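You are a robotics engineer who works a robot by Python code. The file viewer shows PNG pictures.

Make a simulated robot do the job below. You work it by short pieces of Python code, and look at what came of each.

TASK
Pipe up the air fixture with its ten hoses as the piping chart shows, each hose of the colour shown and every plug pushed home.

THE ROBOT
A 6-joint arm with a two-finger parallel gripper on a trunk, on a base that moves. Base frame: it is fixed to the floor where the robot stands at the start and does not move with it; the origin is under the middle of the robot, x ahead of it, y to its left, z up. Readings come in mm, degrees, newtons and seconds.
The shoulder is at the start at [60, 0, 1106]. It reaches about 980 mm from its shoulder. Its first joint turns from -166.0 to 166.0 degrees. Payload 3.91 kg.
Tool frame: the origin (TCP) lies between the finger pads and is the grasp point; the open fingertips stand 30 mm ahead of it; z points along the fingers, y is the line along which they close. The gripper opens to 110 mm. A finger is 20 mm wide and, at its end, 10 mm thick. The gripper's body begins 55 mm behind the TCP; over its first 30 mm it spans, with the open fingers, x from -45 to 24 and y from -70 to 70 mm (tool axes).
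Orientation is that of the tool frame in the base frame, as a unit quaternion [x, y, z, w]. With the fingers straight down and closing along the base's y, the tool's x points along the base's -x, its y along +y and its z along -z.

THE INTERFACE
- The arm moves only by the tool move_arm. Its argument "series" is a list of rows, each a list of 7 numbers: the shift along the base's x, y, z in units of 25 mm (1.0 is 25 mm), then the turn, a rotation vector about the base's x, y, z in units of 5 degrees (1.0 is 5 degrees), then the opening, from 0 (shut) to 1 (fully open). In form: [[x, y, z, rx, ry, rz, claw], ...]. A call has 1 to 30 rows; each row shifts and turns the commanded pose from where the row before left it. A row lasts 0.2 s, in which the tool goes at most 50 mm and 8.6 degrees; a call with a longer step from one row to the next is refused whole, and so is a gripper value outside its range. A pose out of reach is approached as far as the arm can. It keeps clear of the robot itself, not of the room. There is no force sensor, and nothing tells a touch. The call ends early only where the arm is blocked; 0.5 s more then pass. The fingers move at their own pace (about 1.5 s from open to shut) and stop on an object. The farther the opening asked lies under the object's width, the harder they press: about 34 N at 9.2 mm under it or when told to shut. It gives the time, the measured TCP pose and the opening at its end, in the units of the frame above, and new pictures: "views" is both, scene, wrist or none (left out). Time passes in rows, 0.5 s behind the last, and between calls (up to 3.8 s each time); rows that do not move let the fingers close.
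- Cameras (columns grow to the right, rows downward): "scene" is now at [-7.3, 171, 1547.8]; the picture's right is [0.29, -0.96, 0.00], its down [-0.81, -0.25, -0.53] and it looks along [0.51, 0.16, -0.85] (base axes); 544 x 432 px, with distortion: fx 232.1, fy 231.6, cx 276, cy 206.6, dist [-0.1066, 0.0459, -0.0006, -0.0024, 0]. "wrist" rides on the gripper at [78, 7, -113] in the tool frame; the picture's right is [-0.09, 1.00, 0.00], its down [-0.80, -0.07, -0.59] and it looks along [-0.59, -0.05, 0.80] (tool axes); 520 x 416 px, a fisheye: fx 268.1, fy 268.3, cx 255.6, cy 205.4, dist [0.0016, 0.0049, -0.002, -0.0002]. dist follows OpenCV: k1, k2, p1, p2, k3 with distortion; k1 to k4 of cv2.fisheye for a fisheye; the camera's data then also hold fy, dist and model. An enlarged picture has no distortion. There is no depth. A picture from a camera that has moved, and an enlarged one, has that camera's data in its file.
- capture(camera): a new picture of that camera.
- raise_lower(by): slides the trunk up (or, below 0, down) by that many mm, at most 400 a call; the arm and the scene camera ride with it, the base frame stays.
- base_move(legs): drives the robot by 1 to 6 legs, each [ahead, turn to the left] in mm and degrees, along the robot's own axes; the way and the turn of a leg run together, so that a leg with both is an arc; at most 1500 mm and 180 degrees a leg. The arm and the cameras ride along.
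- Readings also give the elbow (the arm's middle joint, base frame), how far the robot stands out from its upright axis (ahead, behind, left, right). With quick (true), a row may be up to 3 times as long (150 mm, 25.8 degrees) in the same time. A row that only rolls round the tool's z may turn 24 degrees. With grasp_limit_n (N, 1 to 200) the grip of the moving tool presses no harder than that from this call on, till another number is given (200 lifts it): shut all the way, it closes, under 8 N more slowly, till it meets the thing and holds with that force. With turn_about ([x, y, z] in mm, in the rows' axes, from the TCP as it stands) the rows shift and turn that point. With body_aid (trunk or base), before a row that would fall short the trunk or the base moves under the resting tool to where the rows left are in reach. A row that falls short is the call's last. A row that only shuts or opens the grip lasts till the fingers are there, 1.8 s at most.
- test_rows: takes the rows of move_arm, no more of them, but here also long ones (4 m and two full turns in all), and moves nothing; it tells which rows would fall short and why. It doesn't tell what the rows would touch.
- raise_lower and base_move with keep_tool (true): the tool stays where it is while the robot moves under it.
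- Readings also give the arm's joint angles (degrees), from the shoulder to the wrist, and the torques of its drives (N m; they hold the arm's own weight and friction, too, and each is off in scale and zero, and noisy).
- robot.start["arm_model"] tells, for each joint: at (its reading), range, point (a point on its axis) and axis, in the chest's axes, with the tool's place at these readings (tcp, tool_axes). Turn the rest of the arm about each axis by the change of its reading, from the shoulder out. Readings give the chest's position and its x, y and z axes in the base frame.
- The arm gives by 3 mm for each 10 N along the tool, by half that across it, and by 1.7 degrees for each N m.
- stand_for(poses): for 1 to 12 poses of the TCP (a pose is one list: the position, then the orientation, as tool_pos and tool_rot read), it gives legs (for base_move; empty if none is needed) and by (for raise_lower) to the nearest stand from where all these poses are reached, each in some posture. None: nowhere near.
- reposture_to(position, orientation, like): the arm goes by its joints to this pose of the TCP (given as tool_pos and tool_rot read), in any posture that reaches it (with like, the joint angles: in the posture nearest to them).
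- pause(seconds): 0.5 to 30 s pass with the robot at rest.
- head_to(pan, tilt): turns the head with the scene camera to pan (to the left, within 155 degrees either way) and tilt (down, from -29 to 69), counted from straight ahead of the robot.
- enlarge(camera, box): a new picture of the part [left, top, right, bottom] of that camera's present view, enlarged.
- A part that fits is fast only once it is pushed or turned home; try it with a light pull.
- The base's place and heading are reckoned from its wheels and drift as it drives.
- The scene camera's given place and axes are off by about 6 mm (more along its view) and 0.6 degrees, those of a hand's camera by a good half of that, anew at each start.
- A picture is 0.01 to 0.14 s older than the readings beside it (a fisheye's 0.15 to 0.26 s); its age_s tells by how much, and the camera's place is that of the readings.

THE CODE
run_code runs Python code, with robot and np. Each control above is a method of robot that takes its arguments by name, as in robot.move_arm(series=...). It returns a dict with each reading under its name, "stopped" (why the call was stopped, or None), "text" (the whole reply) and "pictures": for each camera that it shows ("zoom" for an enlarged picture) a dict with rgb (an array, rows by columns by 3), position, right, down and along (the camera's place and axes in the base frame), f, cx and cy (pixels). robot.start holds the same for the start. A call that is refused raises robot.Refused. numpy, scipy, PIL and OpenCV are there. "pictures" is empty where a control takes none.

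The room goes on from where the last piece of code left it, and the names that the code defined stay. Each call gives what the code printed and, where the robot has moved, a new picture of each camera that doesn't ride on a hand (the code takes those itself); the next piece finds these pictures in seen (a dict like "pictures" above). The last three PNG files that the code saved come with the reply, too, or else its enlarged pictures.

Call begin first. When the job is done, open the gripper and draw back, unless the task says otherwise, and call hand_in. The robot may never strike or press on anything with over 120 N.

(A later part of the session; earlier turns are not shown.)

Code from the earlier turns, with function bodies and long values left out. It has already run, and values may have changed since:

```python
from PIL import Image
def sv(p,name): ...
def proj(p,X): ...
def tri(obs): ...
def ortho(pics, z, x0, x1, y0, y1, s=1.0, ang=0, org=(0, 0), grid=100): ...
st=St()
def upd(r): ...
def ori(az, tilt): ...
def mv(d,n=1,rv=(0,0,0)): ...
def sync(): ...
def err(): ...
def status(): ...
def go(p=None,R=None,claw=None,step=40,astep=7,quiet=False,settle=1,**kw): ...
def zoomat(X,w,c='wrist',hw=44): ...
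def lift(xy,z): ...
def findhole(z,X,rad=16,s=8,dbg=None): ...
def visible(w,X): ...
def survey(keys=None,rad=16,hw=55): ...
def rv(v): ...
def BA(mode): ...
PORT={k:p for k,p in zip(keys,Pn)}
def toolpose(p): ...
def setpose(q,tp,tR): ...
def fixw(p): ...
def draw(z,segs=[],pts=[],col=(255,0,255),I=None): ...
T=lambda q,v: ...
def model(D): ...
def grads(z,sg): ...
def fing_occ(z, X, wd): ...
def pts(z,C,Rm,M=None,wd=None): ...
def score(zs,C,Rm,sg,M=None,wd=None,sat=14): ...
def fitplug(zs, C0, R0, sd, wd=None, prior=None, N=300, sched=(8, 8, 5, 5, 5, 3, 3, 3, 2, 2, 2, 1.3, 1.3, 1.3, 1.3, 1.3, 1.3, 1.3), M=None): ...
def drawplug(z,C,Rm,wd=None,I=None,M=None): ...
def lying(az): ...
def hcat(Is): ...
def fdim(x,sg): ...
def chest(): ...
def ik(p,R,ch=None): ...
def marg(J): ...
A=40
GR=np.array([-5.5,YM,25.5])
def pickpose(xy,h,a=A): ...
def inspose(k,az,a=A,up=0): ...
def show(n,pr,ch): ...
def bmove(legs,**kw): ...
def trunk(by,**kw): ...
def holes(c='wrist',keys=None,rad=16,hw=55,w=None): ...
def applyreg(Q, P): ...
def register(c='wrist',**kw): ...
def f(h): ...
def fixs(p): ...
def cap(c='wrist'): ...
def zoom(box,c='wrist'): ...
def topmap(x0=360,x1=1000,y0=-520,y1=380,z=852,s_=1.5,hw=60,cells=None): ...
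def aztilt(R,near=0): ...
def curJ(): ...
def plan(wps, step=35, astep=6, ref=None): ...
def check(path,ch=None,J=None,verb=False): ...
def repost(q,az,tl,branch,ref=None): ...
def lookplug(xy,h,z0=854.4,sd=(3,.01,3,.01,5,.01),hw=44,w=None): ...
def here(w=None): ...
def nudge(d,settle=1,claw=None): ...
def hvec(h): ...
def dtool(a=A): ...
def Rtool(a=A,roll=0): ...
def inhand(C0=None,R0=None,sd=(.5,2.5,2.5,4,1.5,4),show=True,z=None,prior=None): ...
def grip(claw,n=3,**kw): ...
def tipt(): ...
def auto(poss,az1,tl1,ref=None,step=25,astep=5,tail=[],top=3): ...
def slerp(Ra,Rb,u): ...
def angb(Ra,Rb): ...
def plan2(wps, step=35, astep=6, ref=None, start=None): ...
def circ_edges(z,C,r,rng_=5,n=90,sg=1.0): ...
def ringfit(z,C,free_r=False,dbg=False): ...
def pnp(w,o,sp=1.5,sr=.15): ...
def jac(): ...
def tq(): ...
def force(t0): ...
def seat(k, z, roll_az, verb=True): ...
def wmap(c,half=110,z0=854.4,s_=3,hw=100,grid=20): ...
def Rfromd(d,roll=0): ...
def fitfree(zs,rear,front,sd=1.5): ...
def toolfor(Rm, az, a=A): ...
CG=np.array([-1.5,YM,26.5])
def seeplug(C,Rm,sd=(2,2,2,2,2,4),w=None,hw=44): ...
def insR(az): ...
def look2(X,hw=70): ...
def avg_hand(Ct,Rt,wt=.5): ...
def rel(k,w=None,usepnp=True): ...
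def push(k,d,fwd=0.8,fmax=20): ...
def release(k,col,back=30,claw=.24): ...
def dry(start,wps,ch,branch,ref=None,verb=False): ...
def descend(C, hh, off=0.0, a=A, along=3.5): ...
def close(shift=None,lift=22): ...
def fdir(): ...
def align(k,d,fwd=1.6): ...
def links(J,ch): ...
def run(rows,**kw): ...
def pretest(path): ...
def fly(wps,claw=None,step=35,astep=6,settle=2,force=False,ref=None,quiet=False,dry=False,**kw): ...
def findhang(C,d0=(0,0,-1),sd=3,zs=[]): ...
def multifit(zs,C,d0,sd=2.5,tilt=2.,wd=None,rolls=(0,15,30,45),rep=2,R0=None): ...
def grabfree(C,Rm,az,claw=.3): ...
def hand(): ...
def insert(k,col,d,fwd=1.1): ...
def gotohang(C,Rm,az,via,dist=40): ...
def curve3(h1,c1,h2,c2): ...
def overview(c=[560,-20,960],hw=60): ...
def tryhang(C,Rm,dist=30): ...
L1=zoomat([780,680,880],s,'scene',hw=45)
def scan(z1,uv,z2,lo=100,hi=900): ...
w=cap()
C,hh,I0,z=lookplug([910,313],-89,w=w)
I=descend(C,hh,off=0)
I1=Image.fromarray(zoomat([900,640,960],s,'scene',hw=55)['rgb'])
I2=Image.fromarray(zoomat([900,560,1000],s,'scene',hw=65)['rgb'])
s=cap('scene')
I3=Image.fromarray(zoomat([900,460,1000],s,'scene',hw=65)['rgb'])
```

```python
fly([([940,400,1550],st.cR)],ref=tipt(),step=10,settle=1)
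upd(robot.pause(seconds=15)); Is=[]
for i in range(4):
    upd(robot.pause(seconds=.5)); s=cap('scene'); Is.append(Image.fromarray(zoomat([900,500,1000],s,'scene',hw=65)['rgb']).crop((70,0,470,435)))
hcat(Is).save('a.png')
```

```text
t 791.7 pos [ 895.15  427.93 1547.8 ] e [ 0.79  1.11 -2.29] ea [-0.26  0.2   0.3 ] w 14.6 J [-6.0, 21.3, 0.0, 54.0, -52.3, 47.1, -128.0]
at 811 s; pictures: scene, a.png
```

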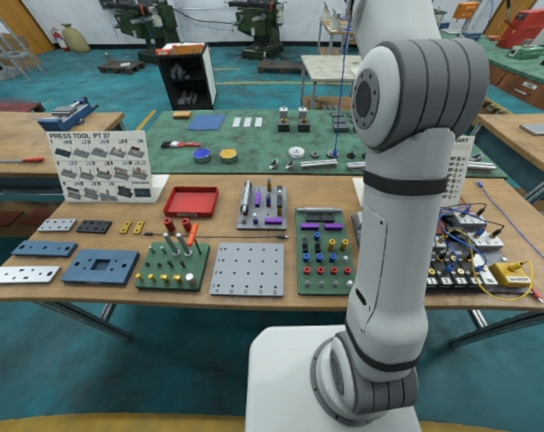

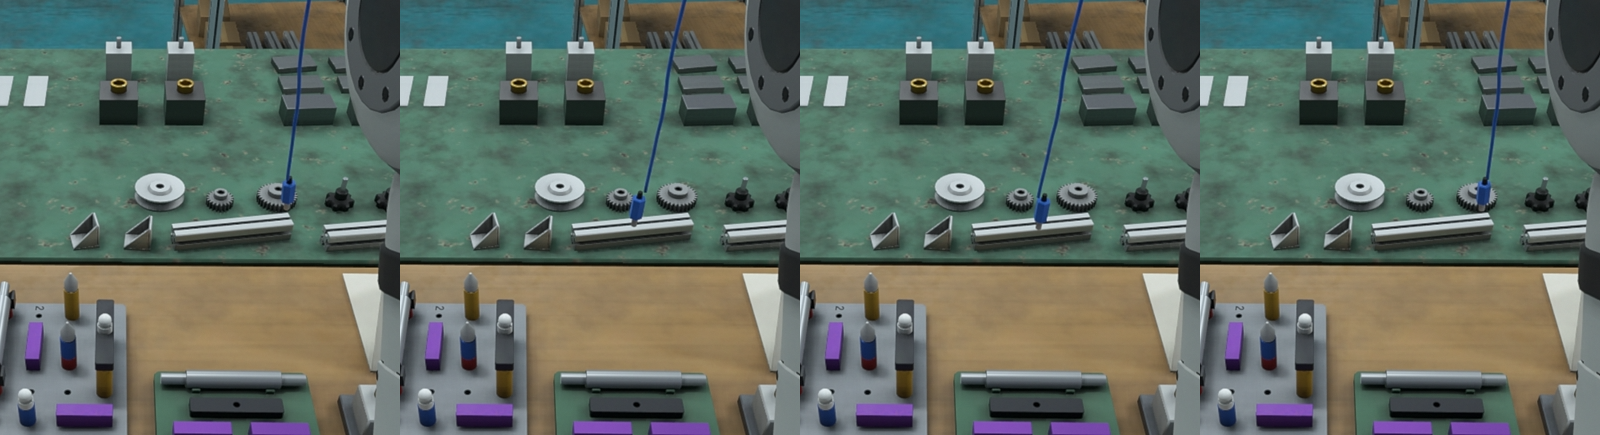

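```python
bmove([[-262,0]])
fly([([520,330,1520],None),([305,170,1400],ori(60,20))],ref=tipt(),step=12,astep=3,settle=3)
upd(robot.pause(seconds=8))
upd(robot.head_to(pan=-30,tilt=45))
look2([350,230,1050],hw=90).save('a.png')
P=PORT['B+']; Rf=insR(-50)
print(dry((st.cp-[0,0,210],st.cR),[([305,170,1170],Rf),([420,260,1080],Rf),([600,330,1010],Rf),(P+[-25,30,35],Rf),(P+[0,0,18],Rf)],chest()-[0,0,210,0],0,tipt(),True))
```

```text
chest [-128.02  457.61 1112.3     0.7 ]
t 817.3 pos [ 628.55  418.84 1546.1 ] e [0. 0. 0.] ea [0. 0. 0.] w 14.6 J [-6.0, 21.3, 0.0, 54.1, -52.4, 47.0, -127.7] 
t 828.6 pos [ 301.52  164.24 1454.7 ] e [-1.48 -1.48  1.97] ea [0.11 0.15 0.11] w 14.6 J [47.2, 17.1, 0.0, 52.5, 21.1, 114.9, -98.3] 
[ 301.  166. 1242.] [ 48.  15.  57.  22. 110. -94.]
[ 300.  166. 1240.] [ 48.  13.  60.  23. 107. -90.]
[ 298.  167. 1239.] [ 49.  10.  63.  23. 103. -86.]
[ 297.  167. 1238.] [ 49.   8.  67.  24.  99. -81.]
[ 296.  168. 1237.] [ 49.   6.  70.  24.  95. -77.]
[ 294.  169. 1236.] [ 50.   4.  73.  24.  91. -72.]
[ 293.  170. 1234.] [ 49.   2.  76.  23.  87. -67.]
[ 292.  171. 1233.] [ 49.   0.  78.  23.  84. -62.]
[ 291.  172. 1232.] [ 49.  -2.  81.  22.  80. -57.]
[ 290.  174. 1230.] [ 48.  -3.  83.  20.  76. -51.]
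[ 290.  175. 1229.] [ 47.  -5.  86.  19.  73. -45.]
[ 289.  176. 1227.] [ 46.  -7.  88.  16.  69. -39.]
[ 289.  178. 1226.] [ 44.  -8.  90.  14.  66. -32.]
[ 289.  179. 1225.] [ 43.  -9.  91.  10.  63. -24.]
[ 288.  181. 1223.] [ 41. -10.  93.   6.  61. -16.]
[ 289.  182. 1222.] [ 39. -11.  94.   2.  59.  -7.]
[ 289.  184. 1221.] [ 37. -11.  95.  -3.  58.   2.]
[ 289.  185. 1219.] [ 35. -12.  96.  -8.  57.  12.]
[ 290.  187. 1218.] [ 33. -12.  96. -13.  57.  21.]
[ 313.  205. 1200.] [ 28. -11.  98. -17.  56.  28.]
[ 336.  223. 1182.] [ 24.  -9.  99. -21.  54.  34.]
[ 359.  241. 1164.] [ 20.  -7. 100. -24.  53.  40.]
[ 382.  259. 1146.] [ 16.  -5. 101. -27.  52.  46.]
[ 405.  277. 1128.] [ 12.  -2. 101. -30.  52.  51.]
[ 435.  289. 1116.] [ 10.   2.  98. -32.  52.  55.]
[ 465.  300. 1105.] [  8.   6.  95. -33.  52.  58.]
[ 495.  312. 1093.] [  6.  10.  92. -35.  52.  60.]
[ 525.  324. 1081.] [  5.  15.  88. -35.  53.  62.]
[ 555.  335. 1070.] [  3.  19.  83. -36.  54.  63.]
[ 585.  347. 1058.] [  2.  24.  78. -36.  55.  64.]
[ 612.  345. 1036.] [  2.  29.  74. -36.  54.  65.]
[ 638.  343. 1015.] [  2.  33.  69. -37.  54.  65.]
[665. 341. 993.] [  2.  38.  64. -36.  54.  64.]
[678. 326. 985.] [  3.  41.  61. -36.  54.  63.]
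[690. 311. 976.] [  5.  44.  57. -35.  54.  61.]
(array([ 47.,  17.,  53.,  21., 114., -98.]), (3, 10, array([  5.,  44.,  57., -35.,  54.,  61.])))
at 838 s; pictures: scene, a.png
```

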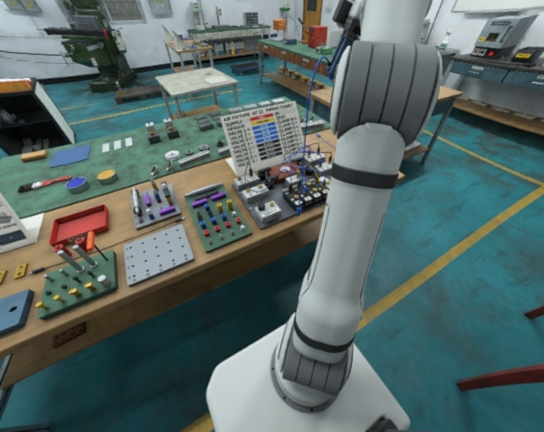

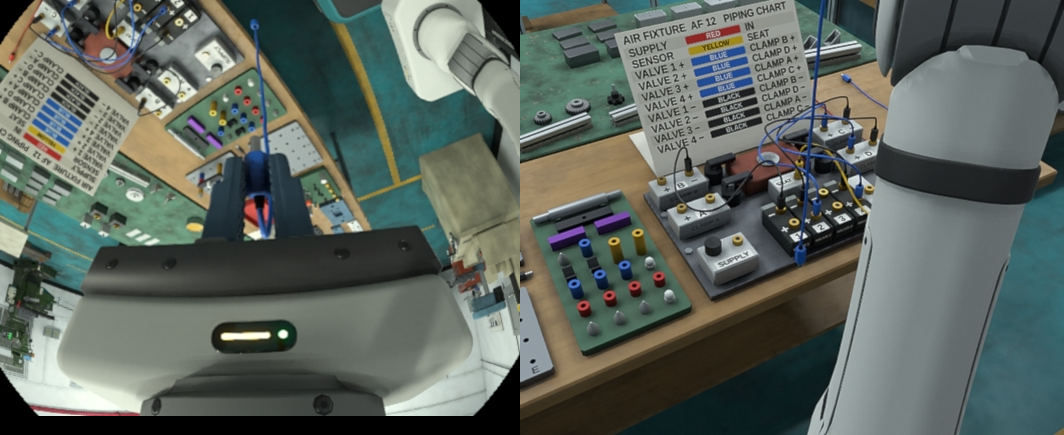

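```python
trunk(-210)
fly([([305,170,1170],Rf)],ref=tipt(),step=15,astep=4,settle=3)
fly([([420,260,1080],Rf),([600,320,1010],Rf),(P+[-25,30,35],Rf),(P+[0,0,18],Rf)],ref=tipt(),step=18,astep=3,settle=3)
st.off=np.zeros(3)
w=cap(); sv(w,'b.png')
d,I1,z=rel('B+'); hcat([look2([500,260,900]),I1]).save('a.png')
```

```text
chest [-127.26  457.72  903.2     0.7 ]
t 841.8 pos [ 301.95  165.47 1245.4 ] e [0. 0. 0.] ea [0. 0. 0.] w 14.6 J [47.2, 17.1, 0.0, 52.5, 21.1, 114.9, -98.3] 
t 848.5 pos [ 290.61  185.54 1217.8 ] e [ 0.75 -1.32 -0.04] ea [-0.26 -0.49 -0.27] w 14.6 J [32.7, -11.9, 0.0, 96.6, -13.5, 56.6, 21.9] 
t 856.2 pos [690.62 309.42 976.2 ] e [ 0.57 -1.31  0.01] ea [-0.26 -0.49 -0.27] w 14.6 J [4.6, 43.6, 0.0, 57.7, -35.4, 53.4, 61.7] 
ring [-2.67  2.42 17.19] n 63 off [ 3.22 -4.14  1.24]
pnp ['A+', 'A-', 'B+'] [-3.16  4.06 -1.28  0.08  0.03  0.1 ] 0.2
   by pnp [-2.6   2.44 17.12]
at 856 s; pictures: scene, b.png, a.png
```

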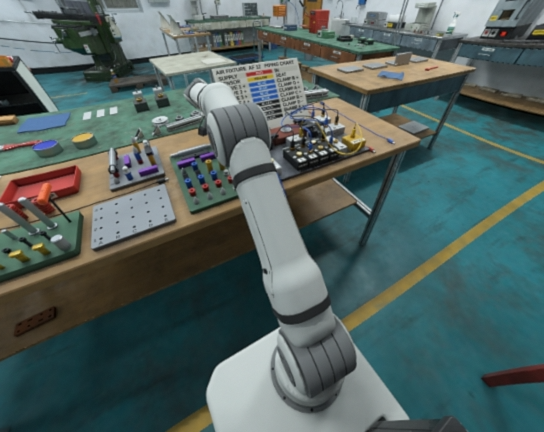

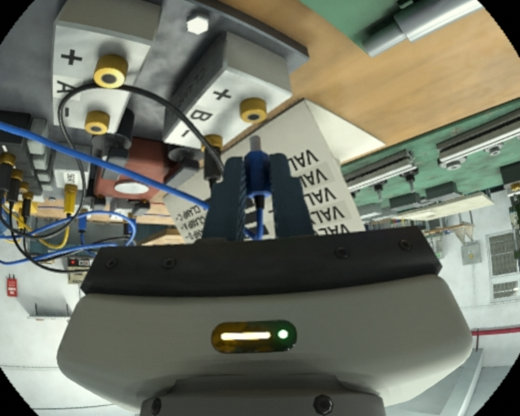

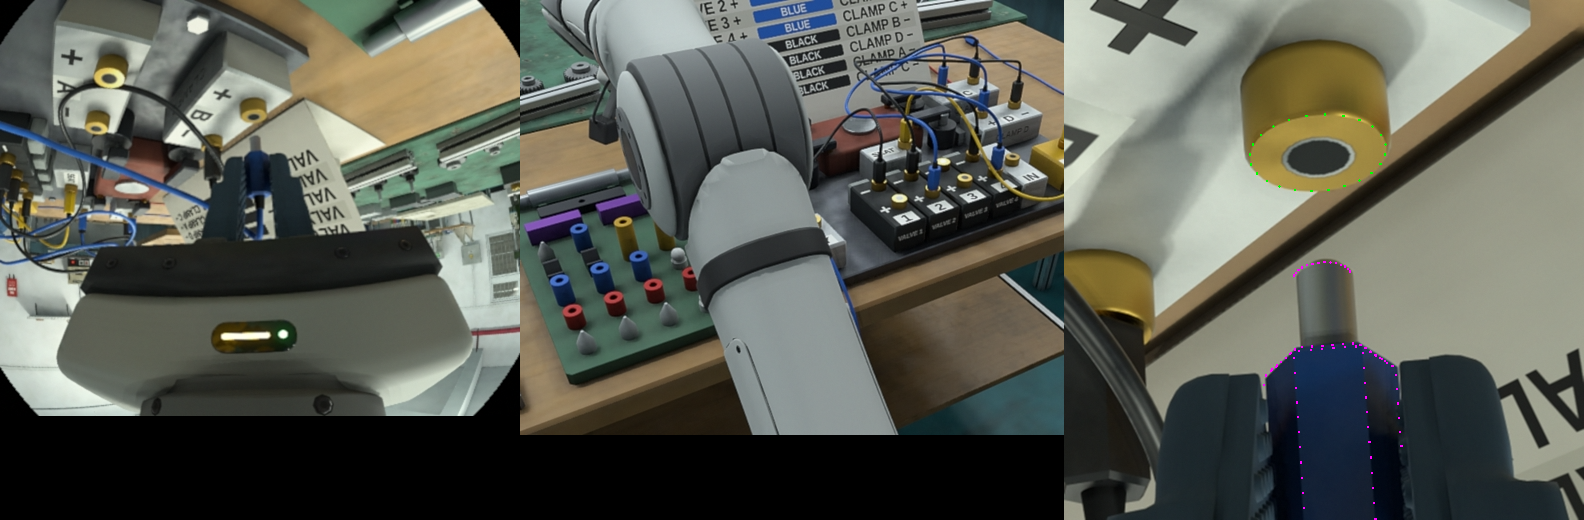

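```python
insert('B+','blue',d,fwd=1.4).save('a.png')
# take the measured offset into the frame
applyreg([P+st.off],[P])
go(st.cp-st.cR[:,2]*70,settle=1)
fly([([500,370,1070],-30,25),([350,260,1040],0,10)])
trunk(-95)
fly([([335,250,930],0,5)],claw=.5,settle=3)
w=cap(); za=zoomat([355,240,770],w,hw=50); s=cap('scene'); zb=zoomat([355,240,770],s,'scene',hw=35)
hcat([Image.fromarray(w['rgb']),Image.fromarray(za['rgb']),Image.fromarray(zb['rgb'])]).save('b.png')
```

```text
ring [ 1.37 -1.31  4.3 ] n 75 off [ 3.52 -2.72  1.55]
pnp ['A+', 'A-', 'B+'] [-3.65  2.49 -1.44  0.01 -0.02  0.05] 0.2
   by pnp [ 1.27 -1.52  4.41]
0 cmd z -1.5 meas [-1.59 -1.52 -1.63] F [ 0.55  0.43 -1.32]
1 cmd z -4.5 meas [ 0.47 -1.9  -4.76] F [ 2.79 -0.09  1.21]
2 cmd z -7.5 meas [-0.52 -2.38 -5.28] F [ 3.75 -1.93  3.57]
3 cmd z -10.5 meas [ 0.29 -1.29 -8.02] F [ 0.09 -0.04  3.97]
4 cmd z -13.5 meas [ 1.36 -2.51 -9.65] F [ 2.34 -1.7   6.74]
5 cmd z -16.5 meas [ 0.44 -0.95 -9.38] F [-1.98  0.92  9.68]
6 cmd z -19.5 meas [  0.67  -1.76 -11.48] F [ 0.54  0.77 13.  ]
7 cmd z -22.5 meas [  0.15  -1.63 -15.01] F [-1.3   0.05 12.4 ]
8 cmd z -25.5 meas [  0.33  -1.95 -14.9 ] F [ 4.12 -1.73 16.19]
9 cmd z -28.5 meas [  0.21  -1.93 -14.92] F [-0.56 -0.45 19.77]
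10 cmd z -31.5 meas [  0.05  -1.62 -14.56] F [-2.69  0.8  25.84]
in-hole forward offset 1.58 depth -14.7
reg n 1 shift [ 3.57 -2.61] ang 0.0 res 0.0
t 868.9 pos [ 649.45  357.57 1017.9 ] e [-0.34 -0.73 -3.07] ea [-0.25 -0.06 -0.34] w 26.8 J [0.8, 35.7, 0.0, 64.9, -36.4, 56.4, 64.7] 
t 871.8 pos [ 337.32  258.53 1062.7 ] e [-2.84 -0.57 -1.46] ea [ 0.26 -0.44 -0.04] w 26.8 J [29.2, 2.2, 0.0, 99.1, 5.5, 69.7, -30.0] 
chest [-130.84  459.92  807.9     0.7 ]
t 874.0 pos [337.93 259.3  969.4 ] e [0. 0. 0.] ea [0. 0. 0.] w 26.8 J [29.1, 2.1, 0.0, 99.3, 5.4, 69.6, -29.8] 
t 874.9 pos [328.16 250.51 953.4 ] e [ 0.86  1.41 -1.52] ea [-0.03  0.38  0.12] w 55.6 J [29.5, 4.3, 0.0, 98.7, 2.3, 73.0, -29.4]
at 875 s; pictures: scene, a.png, b.png
```

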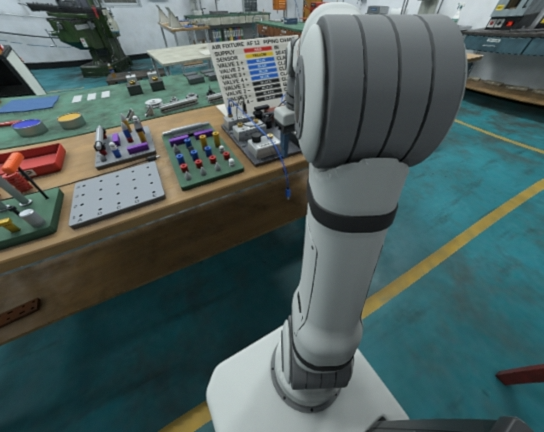

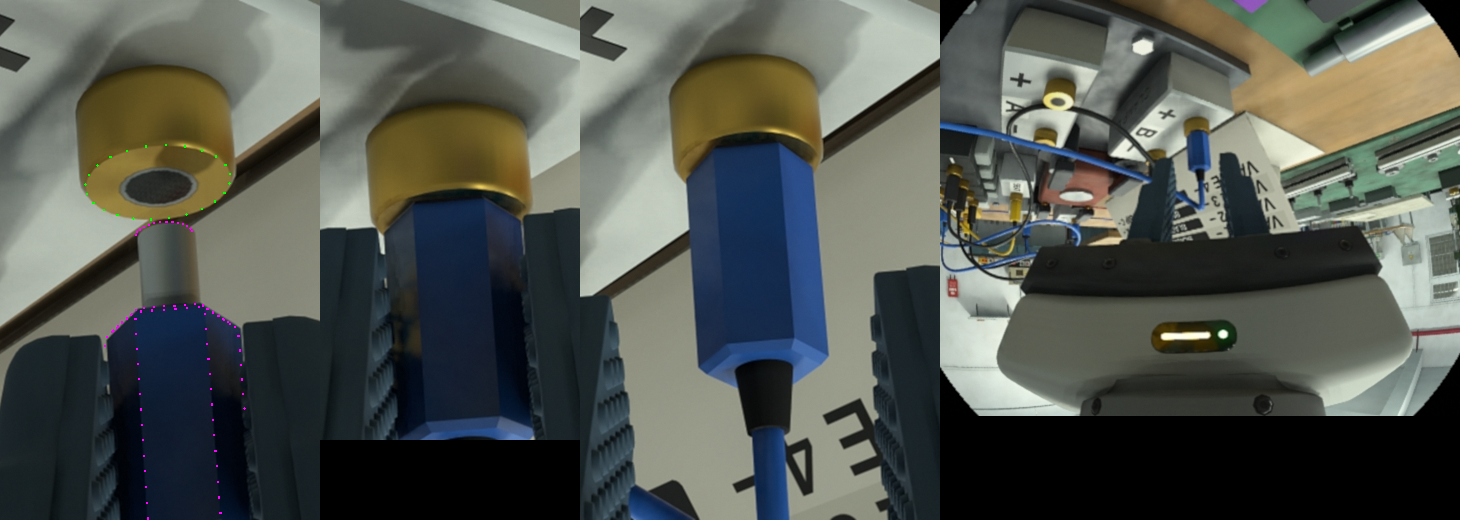

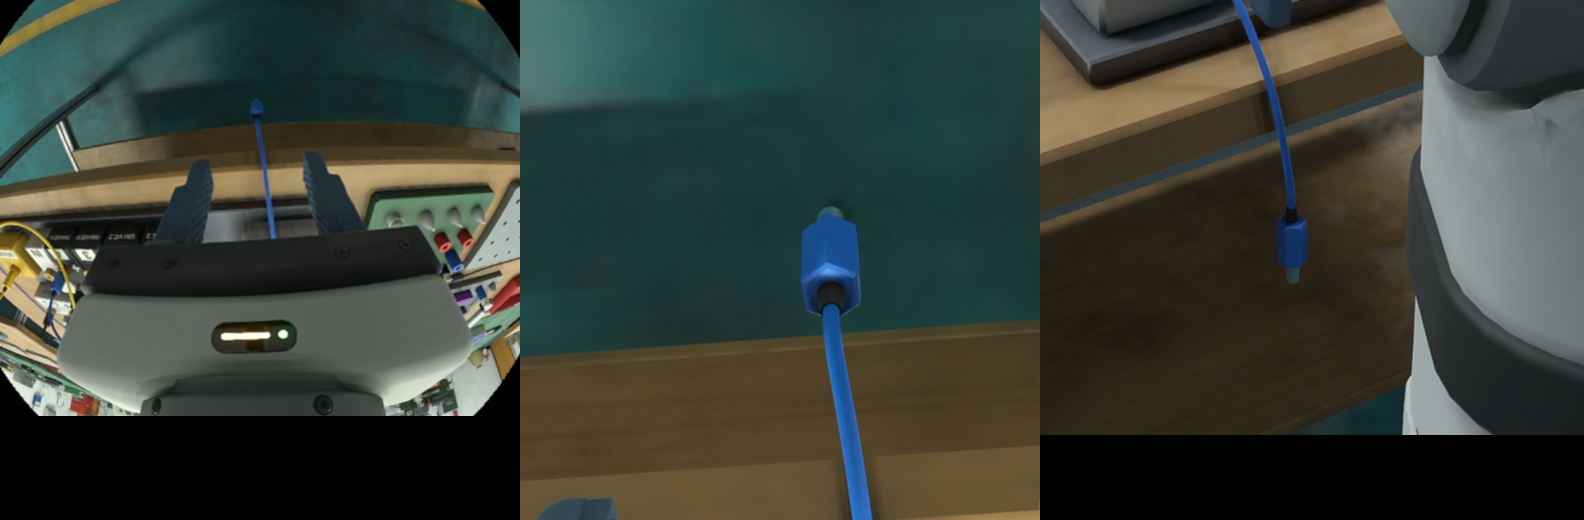

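```python
a=tri([(za,(311,290)),(zb,(251,222))]); b=tri([(za,(310,235)),(zb,(253,260))]); print(a,b)
C,Rm=multifit([za],(a[0]+b[0])/2,b[0]-a[0],sd=2,tilt=3,rep=1)
tryhang(C,Rm)
va=(np.degrees(np.arctan2(Rm[1,0],Rm[0,0]))+15)%30-15
C,Rm=gotohang(C,Rm,va,[[308,250,860]],dist=30)
va=(np.degrees(np.arctan2(Rm[1,0],Rm[0,0]))-va+15)%30-15+va; print(va)
grabfree(C,Rm,va).save('b.png')
```

```text
(array([356.64, 250.93, 770.53]), [np.float64(0.6), np.float64(0.6)]) (array([351.74, 251.65, 747.45]), [np.float64(0.3), np.float64(0.3)])
[0.51, 0.48, 0.48, 0.48]
plug [355.85 251.66 758.44] d [-0.12  0.02 -0.99] vertex az 4.3 s 0.51
-56 [ 11.   6. 133. -59.  32.  92.] 14
-26 [ 26.   1. 138. -11.   8.  10.] 9
4 [ 41.   5. 132.  54.  30. -89.] 15
34 [  47.   16.  119.   46.   54. -109.] 28
64 [  46.   27.  102.   35.   74. -124.] 41
t 877.2 pos [310.82 247.14 782.1 ] e [ 0.27  0.4  -1.24] ea [0.05 0.25 0.  ] w 44.4 J [40.4, 5.8, 0.0, 132.0, 54.1, 29.2, -88.5] 
[0.52, 0.52, 0.52, 0.52, 0.52]
plug [356.04 250.77 758.99] d [-0.15  0.02 -0.99] vertex az 3.2 s 0.52
3.184037189854891
plug [357.17 251.39 758.47] d [-0.12  0.02 -0.99] s 0.54 | tool [-20.03   0.43  41.53] a 38.1 side -0.0
plug [358.35 251.92 759.08] d [-0.12  0.02 -0.99] s 0.53 | tool [-1.34  0.66 28.06] a 38.2 side 0.1
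[ 0.69 -0.17 -1.42]
[0.44, 0.44, 0.44, 0.37]
plug [356.43 251.94 759.17] d [-0.1   0.01 -0.99] vertex az 4.3 s 0.44
in hand [-1.48  1.01 25.51] along/below 2.6 -3.1 a 37.3 side -0.5 w 12.6
at 881 s; pictures: scene, a.png, b.png
```

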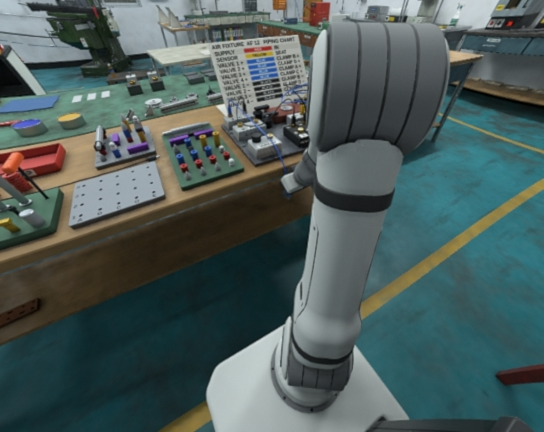

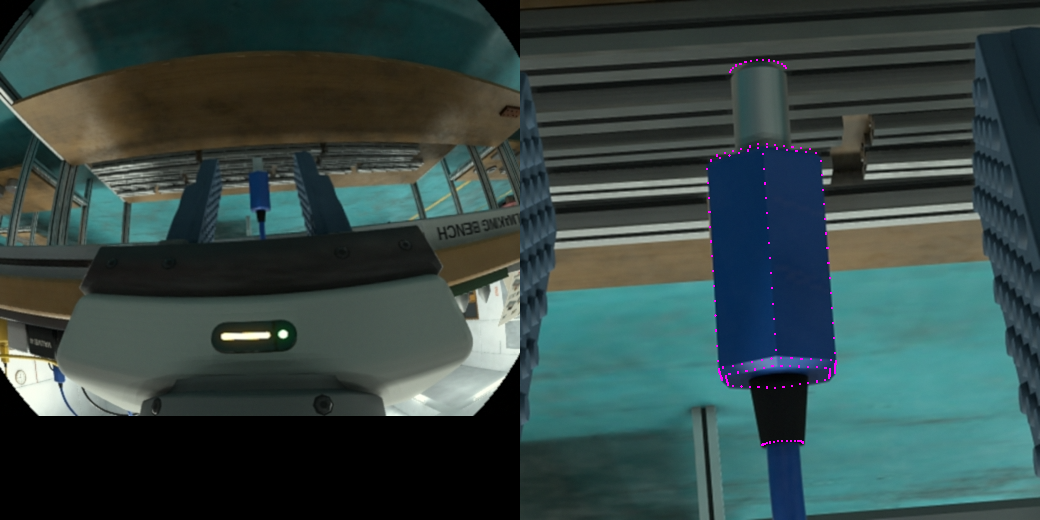

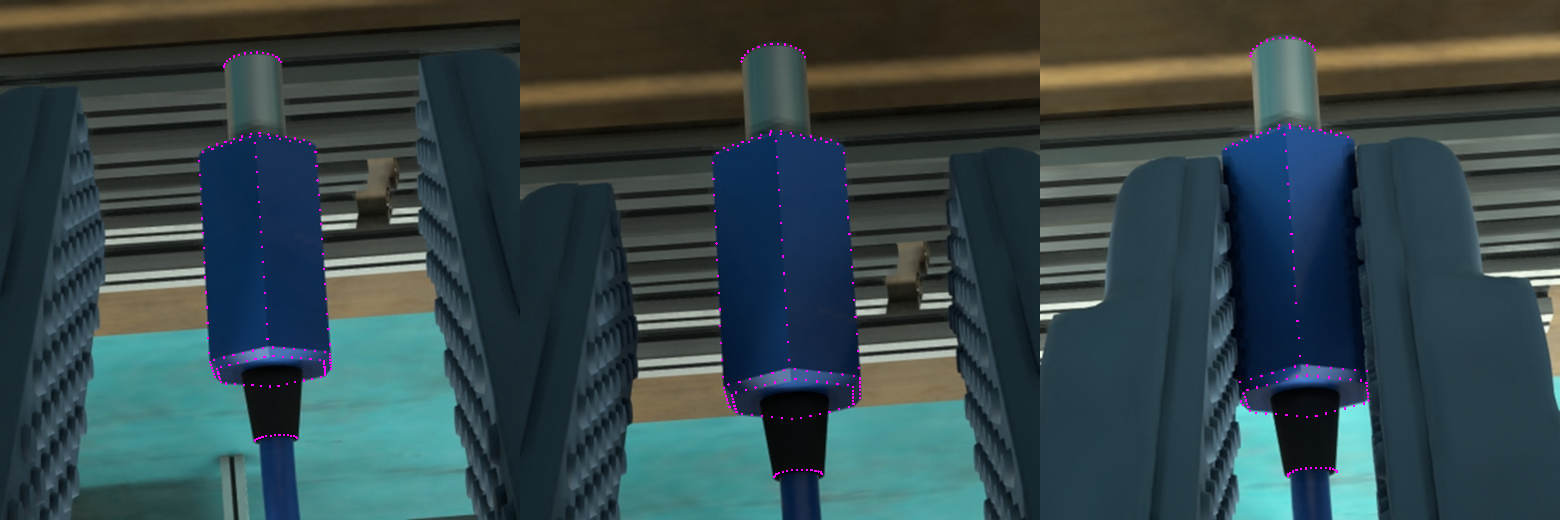

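```python
P=PORT['1+']; Ri=insR(-5)
fly([([346,250,790],st.cR),([343,245,900],None),([345,225,1030],None),([360,90,1040],Ri),([415,130,965],Ri),(P+[0,0,18],Ri)],ref=tipt(),step=20,astep=4,settle=3)
st.off=np.zeros(3)
Ct,Rt,I2,z=inhand(st.Ct,st.Rt,sd=(.3,1,1,1,.5,2),prior=[9,9,9,2,2,9]); avg_hand(Ct,Rt,.4)
d,I1,z=rel('1+'); hcat([look2([580,200,960],hw=55),I1]).save('a.png')
```

```text
t 888.7 pos [449.3  136.83 973.4 ] e [ 0.71  0.73 -1.11] ea [-0.15  0.1   0.08] w 12.6 J [39.0, 14.6, 0.0, 89.1, 27.1, 47.4, -46.6] 
in hand [-1.44  0.86 25.54] along/below 2.6 -3.1 a 37.4 side 0.3 roll -23.4 s 0.46 w 12.6
ring [ 0.86 -0.88 15.  ] n 90 off [-1.05  1.62  1.38]
pnp ['3-', 'SUP', '1+'] [ 0.24 -1.6  -0.89  0.08 -0.    0.11] 0.3
   by pnp [ 0.05 -0.77 15.48]
at 889 s; pictures: scene, a.png
```

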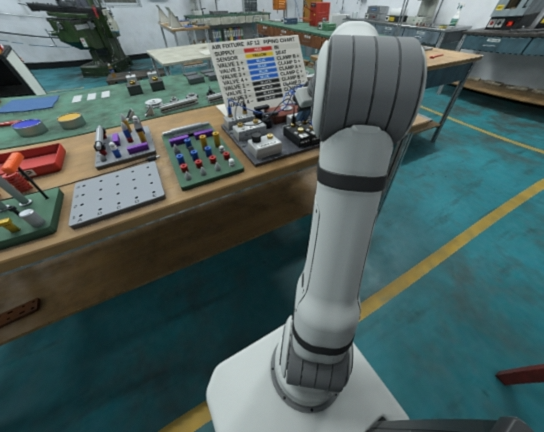

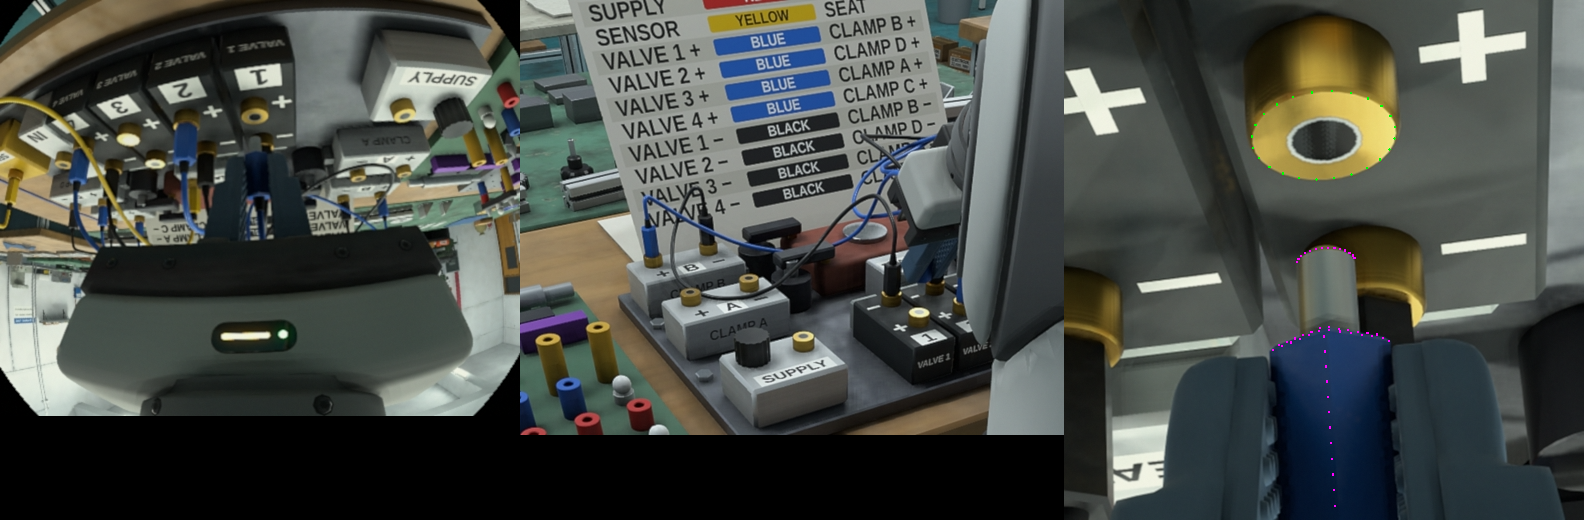

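```python
insert('1+','blue',d,fwd=.6).save('a.png')
go(st.cp-fdir()*45+[0,5,30],settle=1)
fly([([380,200,1020],0,25)])
trunk(310)
bmove([[150,0]])
fly([([600,230,1130],0,-25)],claw=1,settle=6)
register(rad=14)
w=cap(); hcat([Image.fromarray(w['rgb']),Image.fromarray(zoomat([580,170,920],w,hw=100)['rgb'])]).save('b.png')
```

```text
ring [ 2.45 -0.52  5.55] n 80 off [-0.94  1.37  0.8 ]
pnp ['3-', 'SUP', '1+'] [-0.22 -1.3  -0.13  0.09 -0.02  0.14] 0.3
   by pnp [ 1.3  -0.33  6.22]
0 cmd z -0.1 meas [ 0.1   1.18 -1.38] F [ 1.75 -0.58 -0.57]
1 cmd z -3.1 meas [-0.4   1.15 -4.  ] F [ 4.49 -2.89  2.62]
2 cmd z -6.1 meas [-0.29  0.68 -4.13] F [ 4.87 -0.48  5.28]
3 cmd z -9.1 meas [ 0.38  0.7  -7.06] F [ 2.57 -1.95  5.89]
4 cmd z -12.1 meas [ 0.49  0.96 -8.27] F [ 0.87 -0.66  9.58]
5 cmd z -15.1 meas [ 0.27  0.79 -9.26] F [ 2.51 -0.34 11.71]
6 cmd z -18.1 meas [ -0.08  -0.26 -13.07] F [-0.2   0.12 10.98]
7 cmd z -21.1 meas [  0.27   0.35 -13.27] F [ 2.03  0.24 13.6 ]
8 cmd z -24.1 meas [ -0.53   0.89 -13.09] F [ 1.21  0.78 21.12]
in-hole forward offset 0.09 depth -13.2
t 899.6 pos [385.82 148.67 997.4 ] e [-0.91  1.75  0.14] ea [ 0.13  0.05 -0.06] w 26.4 J [42.9, 6.1, 0.0, 96.2, 28.9, 50.5, -50.2] 
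t 901.5 pos [ 361.88  201.24 1038.8 ] e [-2.36  2.14 -1.99] ea [ 0.08 -0.05 -0.32] w 26.4 J [37.4, 3.4, 0.0, 89.6, 15.9, 67.2, -40.1] 
chest [-131.72  459.33 1115.4     0.7 ]
t 906.4 pos [ 362.11  200.97 1348.4 ] e [0. 0. 0.] ea [0. 0. 0.] w 26.4 J [37.4, 3.3, 0.0, 89.2, 15.9, 67.6, -39.9] 
chest [  17.96  459.33 1115.8     0.58]
t 908.7 pos [ 510.17  202.65 1349.3 ] e [0. 0. 0.] ea [0. 0. 0.] w 26.4 J [37.4, 3.3, 0.0, 89.3, 15.9, 67.6, -40.0] 
t 911.8 pos [ 603.64  228.28 1154.  ] e [-2.15 -0.82 -1.44] ea [-0.07 -0.08 -0.23] w 109.6 J [21.4, 40.4, 0.0, 64.1, -8.7, 98.8, -20.1] 
reg n 5 shift [-3.88  0.16] ang -0.19 res 0.21
at 912 s; pictures: scene, a.png, b.png
```

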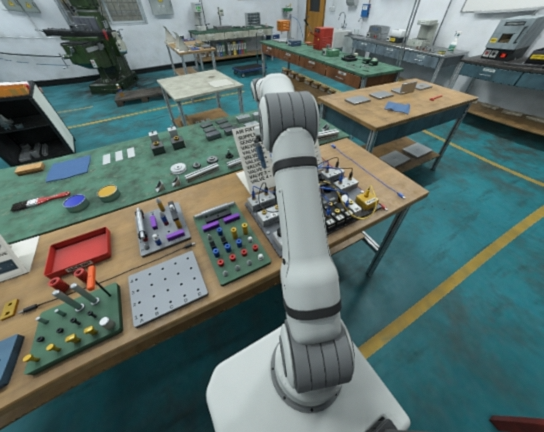

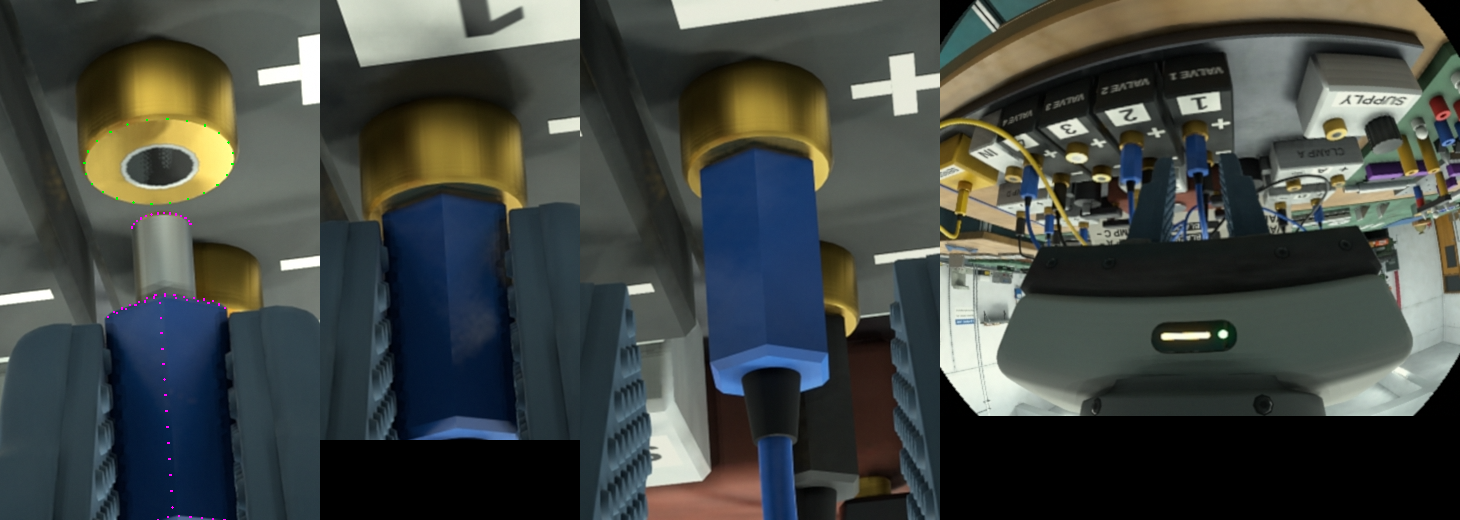

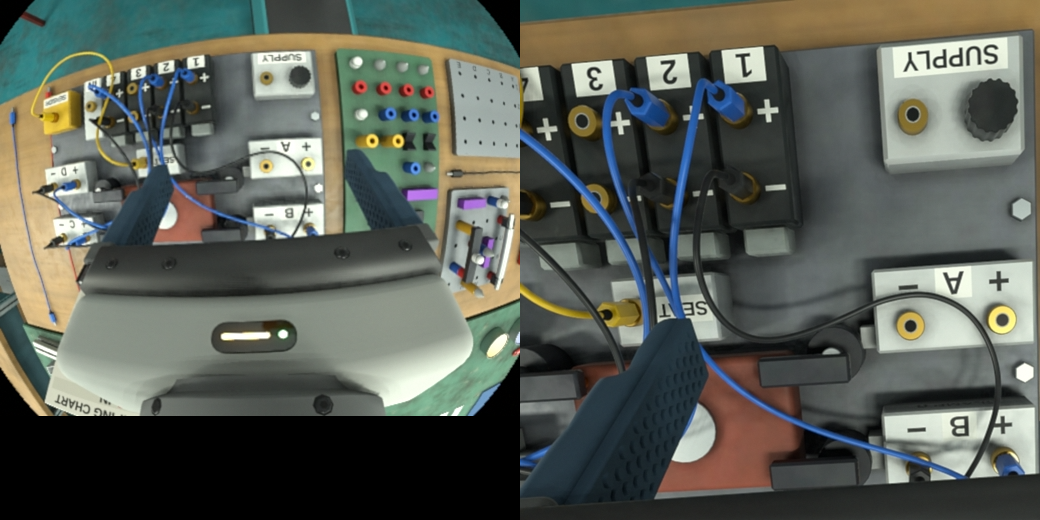

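```python
fly([([430,260,1300],0,0)],claw=.3)
bmove([[0,90],[340,0],[0,-90]])
upd(robot.head_to(pan=0,tilt=52))
fly([([520,260,1130],-10,-10)],claw=1,settle=6)
register(rad=25); register(rad=8)
print(chest())
fly([([600,660,1130],0,-25)],settle=3)
w1=cap(); q1=zoomat([600,680,870],w1,hw=100)
fly([([620,1010,1130],0,-25)],settle=3)
w2=cap(); q2=zoomat([610,1020,870],w2,hw=100)
hcat([ortho([w1,q1],854.4,470,760,540,880,2.4,grid=20),ortho([w2,q2],854.4,470,760,860,1200,2.4,grid=20)]).save('a.png')
```

```text
t 914.2 pos [ 425.6   258.57 1324.2 ] e [ 1.1  -0.53 -1.3 ] ea [-0.11  0.01  0.07] w 33.2 J [30.8, -1.4, 0.0, 95.4, -0.1, 86.0, -30.1] 
chest [  24.42  817.23 1117.2    -3.12]
t 925.8 pos [ 417.36  590.41 1324.2 ] e [0. 0. 0.] ea [0. 0. 0.] w 33.2 J [30.9, -1.3, 0.0, 95.3, -0.1, 86.1, -30.1] 
t 930.9 pos [ 516.97  258.59 1153.7 ] e [-1.9  -0.7  -2.37] ea [0.14 0.31 0.08] w 109.8 J [47.1, 60.7, 0.0, 23.2, -6.6, 103.9, -41.5] 
reg n 4 shift [ -2.   -10.73] ang -0.7 res 0.27
reg n 4 shift [-0.03  0.01] ang -0.01 res 0.3
[  19.22  821.5  1117.2    -2.41]
t 933.9 pos [ 602.12  659.32 1153.7 ] e [-3.67  0.22 -1.74] ea [0.16 0.   0.05] w 109.8 J [12.3, 36.1, 0.0, 71.8, -6.1, 96.4, -14.1] 
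t 937.0 pos [ 626.37 1008.65 1154.1 ] e [ 0.57 -0.45 -1.34] ea [0.16 0.   0.05] w 109.8 J [-19.1, 41.2, 0.0, 62.6, 7.2, 100.2, 16.4]
at 937 s; pictures: scene, a.png
```

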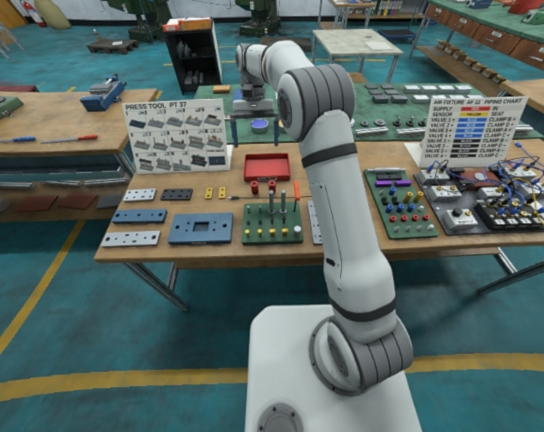

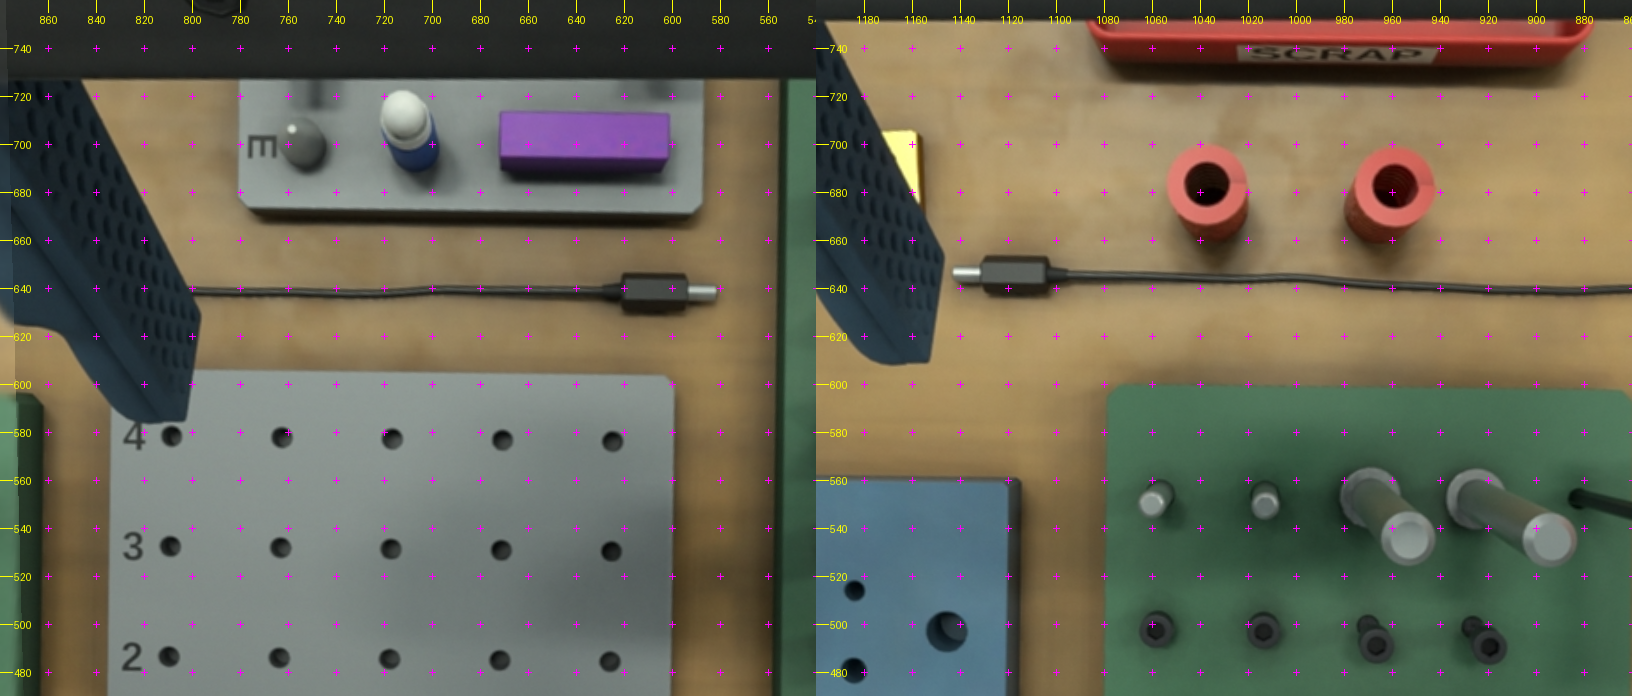

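```python
A2=47
fly([([620,700,1100],45,-35),([638,612,1000],90,-(90-A2)),([638,610,900],90,-(90-A2))],claw=.21,settle=4)
w=cap(); C,hh,I0,z=lookplug([638,607],-90,w=w)
s=cap('scene'); zz=zoomat([670,680,930],s,'scene',hw=40)
print(tri([(q1,proj(q1,[713,712,854.4])),(L1,(235,256))]))
hcat([Image.fromarray(w['rgb']),I0,Image.fromarray(zz['rgb'])]).save('a.png')
```

```text
t 942.0 pos [638.48 623.52 924.1 ] e [-0.42  0.15  1.7 ] ea [-0.19  0.27  0.21] w 23.3 J [3.3, 47.7, 0.0, 97.8, -62.3, 50.3, -47.5] 
flat fit [637.74 606.28 854.42] -90.8 0.45 free fit [637.74 606.41 854.99] [-0.01 -1.   -0.01] 0.46 [ 0.    0.56 -0.13  0.43  0.03  0.17]
(array([695.29, 704.7 , 911.47]), [np.float64(1.0), np.float64(1.0)])
at 942 s; pictures: scene, a.png
```

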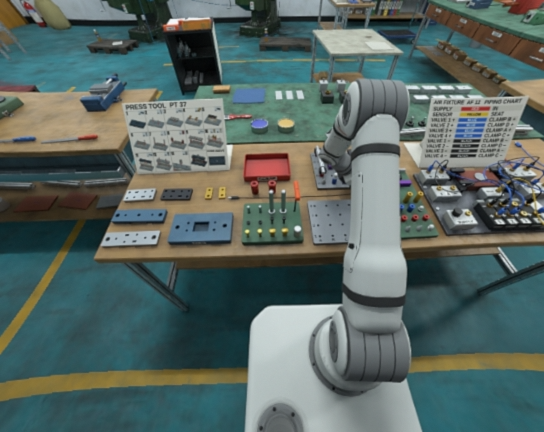

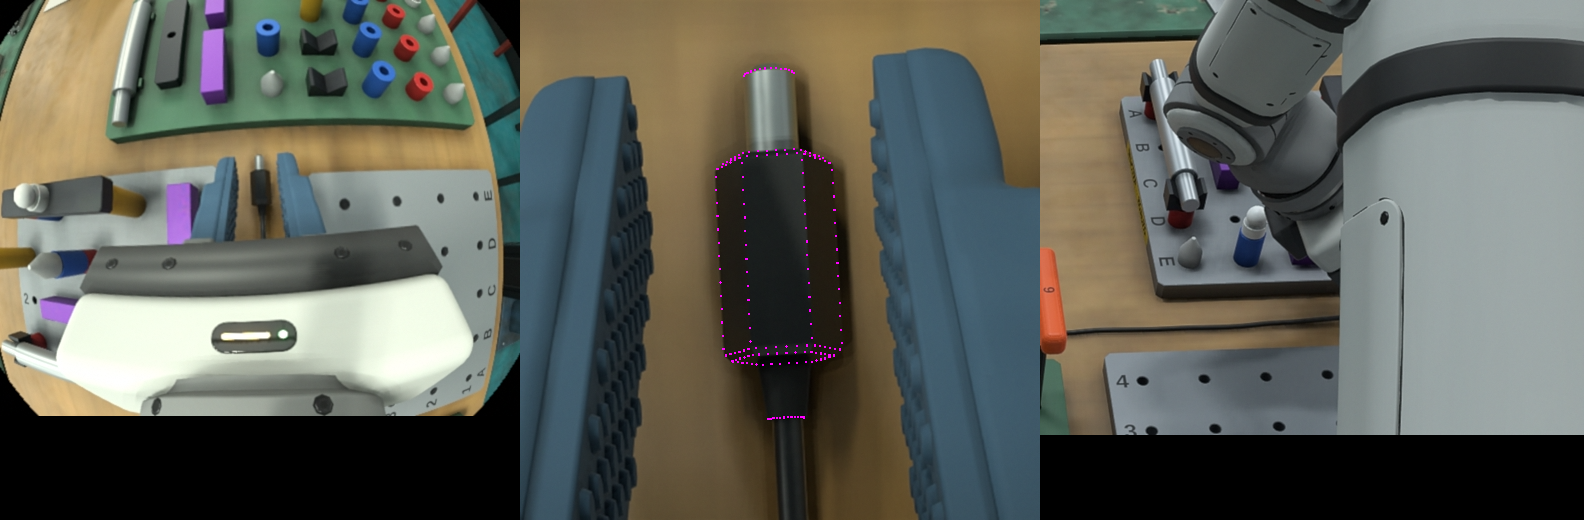

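```python
import inspect
print(C,hh,A2,st.cp,chest())
```

```text
[637.74 606.28 854.42] -90.83813725568601 47 [638.9  623.37 922.4 ] [  19.15  821.62 1117.2    -2.39]
at 942 s; pictures: none, as the robot has not moved
```

```python
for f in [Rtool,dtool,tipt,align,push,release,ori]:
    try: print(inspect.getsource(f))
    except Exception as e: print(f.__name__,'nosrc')
print(GR,CG,A)
I=descend(C,hh,off=0,a=A2,along=2.5)
hcat([I,Image.fromarray(cap()['rgb'])]).save('a.png')
```

```text
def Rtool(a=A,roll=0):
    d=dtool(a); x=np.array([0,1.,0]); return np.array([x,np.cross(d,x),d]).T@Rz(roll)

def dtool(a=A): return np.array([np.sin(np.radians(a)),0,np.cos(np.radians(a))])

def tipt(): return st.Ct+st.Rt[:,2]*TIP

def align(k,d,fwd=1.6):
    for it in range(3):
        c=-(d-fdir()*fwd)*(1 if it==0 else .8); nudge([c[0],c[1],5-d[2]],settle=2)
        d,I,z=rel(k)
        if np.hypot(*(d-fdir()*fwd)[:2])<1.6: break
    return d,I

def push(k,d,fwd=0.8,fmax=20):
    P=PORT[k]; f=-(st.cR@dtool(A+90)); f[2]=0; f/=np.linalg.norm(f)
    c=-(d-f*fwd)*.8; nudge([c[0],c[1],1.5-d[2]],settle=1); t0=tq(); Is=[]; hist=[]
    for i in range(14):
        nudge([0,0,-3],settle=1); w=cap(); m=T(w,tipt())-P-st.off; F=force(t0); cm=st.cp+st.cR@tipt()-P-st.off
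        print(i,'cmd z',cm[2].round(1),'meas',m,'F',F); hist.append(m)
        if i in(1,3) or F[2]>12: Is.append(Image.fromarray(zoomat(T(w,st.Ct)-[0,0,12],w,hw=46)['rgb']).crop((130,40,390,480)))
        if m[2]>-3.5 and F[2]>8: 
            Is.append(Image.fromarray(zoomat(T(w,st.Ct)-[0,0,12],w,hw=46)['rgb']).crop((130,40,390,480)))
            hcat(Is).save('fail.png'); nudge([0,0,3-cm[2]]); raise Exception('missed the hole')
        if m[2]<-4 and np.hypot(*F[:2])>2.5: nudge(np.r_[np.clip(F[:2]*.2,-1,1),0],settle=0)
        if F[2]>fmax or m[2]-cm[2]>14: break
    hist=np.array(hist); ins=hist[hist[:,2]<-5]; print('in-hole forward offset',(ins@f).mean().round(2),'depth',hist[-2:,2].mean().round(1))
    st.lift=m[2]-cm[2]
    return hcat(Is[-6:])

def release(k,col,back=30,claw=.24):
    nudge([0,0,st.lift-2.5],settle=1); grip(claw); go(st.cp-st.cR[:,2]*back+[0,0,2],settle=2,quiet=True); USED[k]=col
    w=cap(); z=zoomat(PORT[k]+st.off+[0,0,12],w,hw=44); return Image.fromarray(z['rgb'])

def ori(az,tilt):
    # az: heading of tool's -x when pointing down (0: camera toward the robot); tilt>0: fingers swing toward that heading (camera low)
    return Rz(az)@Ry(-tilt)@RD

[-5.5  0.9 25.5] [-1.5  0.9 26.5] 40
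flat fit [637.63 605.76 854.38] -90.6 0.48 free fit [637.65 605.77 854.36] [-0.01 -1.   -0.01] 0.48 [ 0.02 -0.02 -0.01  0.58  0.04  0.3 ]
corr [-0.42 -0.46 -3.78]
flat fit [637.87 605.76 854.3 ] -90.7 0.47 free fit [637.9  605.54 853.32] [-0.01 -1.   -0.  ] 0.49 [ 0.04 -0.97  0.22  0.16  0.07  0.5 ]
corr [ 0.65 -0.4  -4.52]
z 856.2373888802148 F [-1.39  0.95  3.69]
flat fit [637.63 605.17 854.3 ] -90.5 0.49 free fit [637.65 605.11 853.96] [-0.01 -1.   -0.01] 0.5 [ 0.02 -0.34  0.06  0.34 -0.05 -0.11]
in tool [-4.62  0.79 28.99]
at 945 s; pictures: scene, a.png
```

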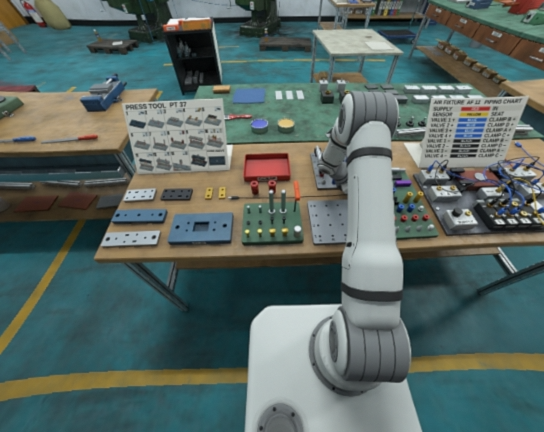

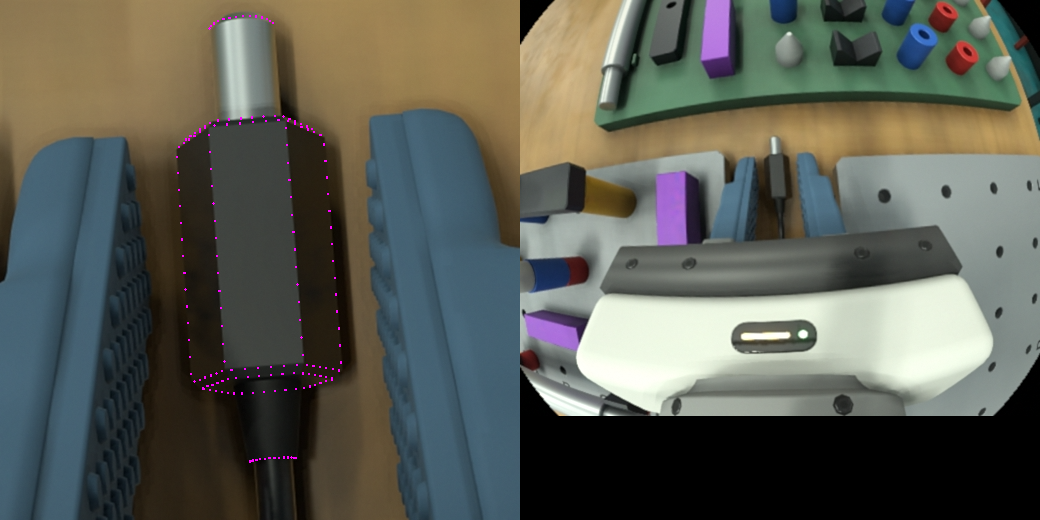

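```python
grip(0); nudge([0,0,22],settle=2)
Ct,Rt,I,z=inhand(C0=np.array([-4.6,.8,28.5]),R0=Rtool(47,0))
Ct2,Rt2,I2,z=inhand(C0=np.array([-4.6,.8,28.5]),R0=Rtool(47,30),z=z)
hcat([I,I2,Image.fromarray(cap()['rgb'])]).save('a.png')
```

```text
in hand [-4.81  0.84 29.18] along/below 3.3 1.8 a 46.1 side 0.5 roll -0.4 s 0.54 w 14.7
in hand [-6.75 -2.06 33.63] along/below 5.4 6.2 a 52.8 side 0.9 roll -27.8 s 0.35 w 14.7
at 947 s; pictures: scene, a.png
```

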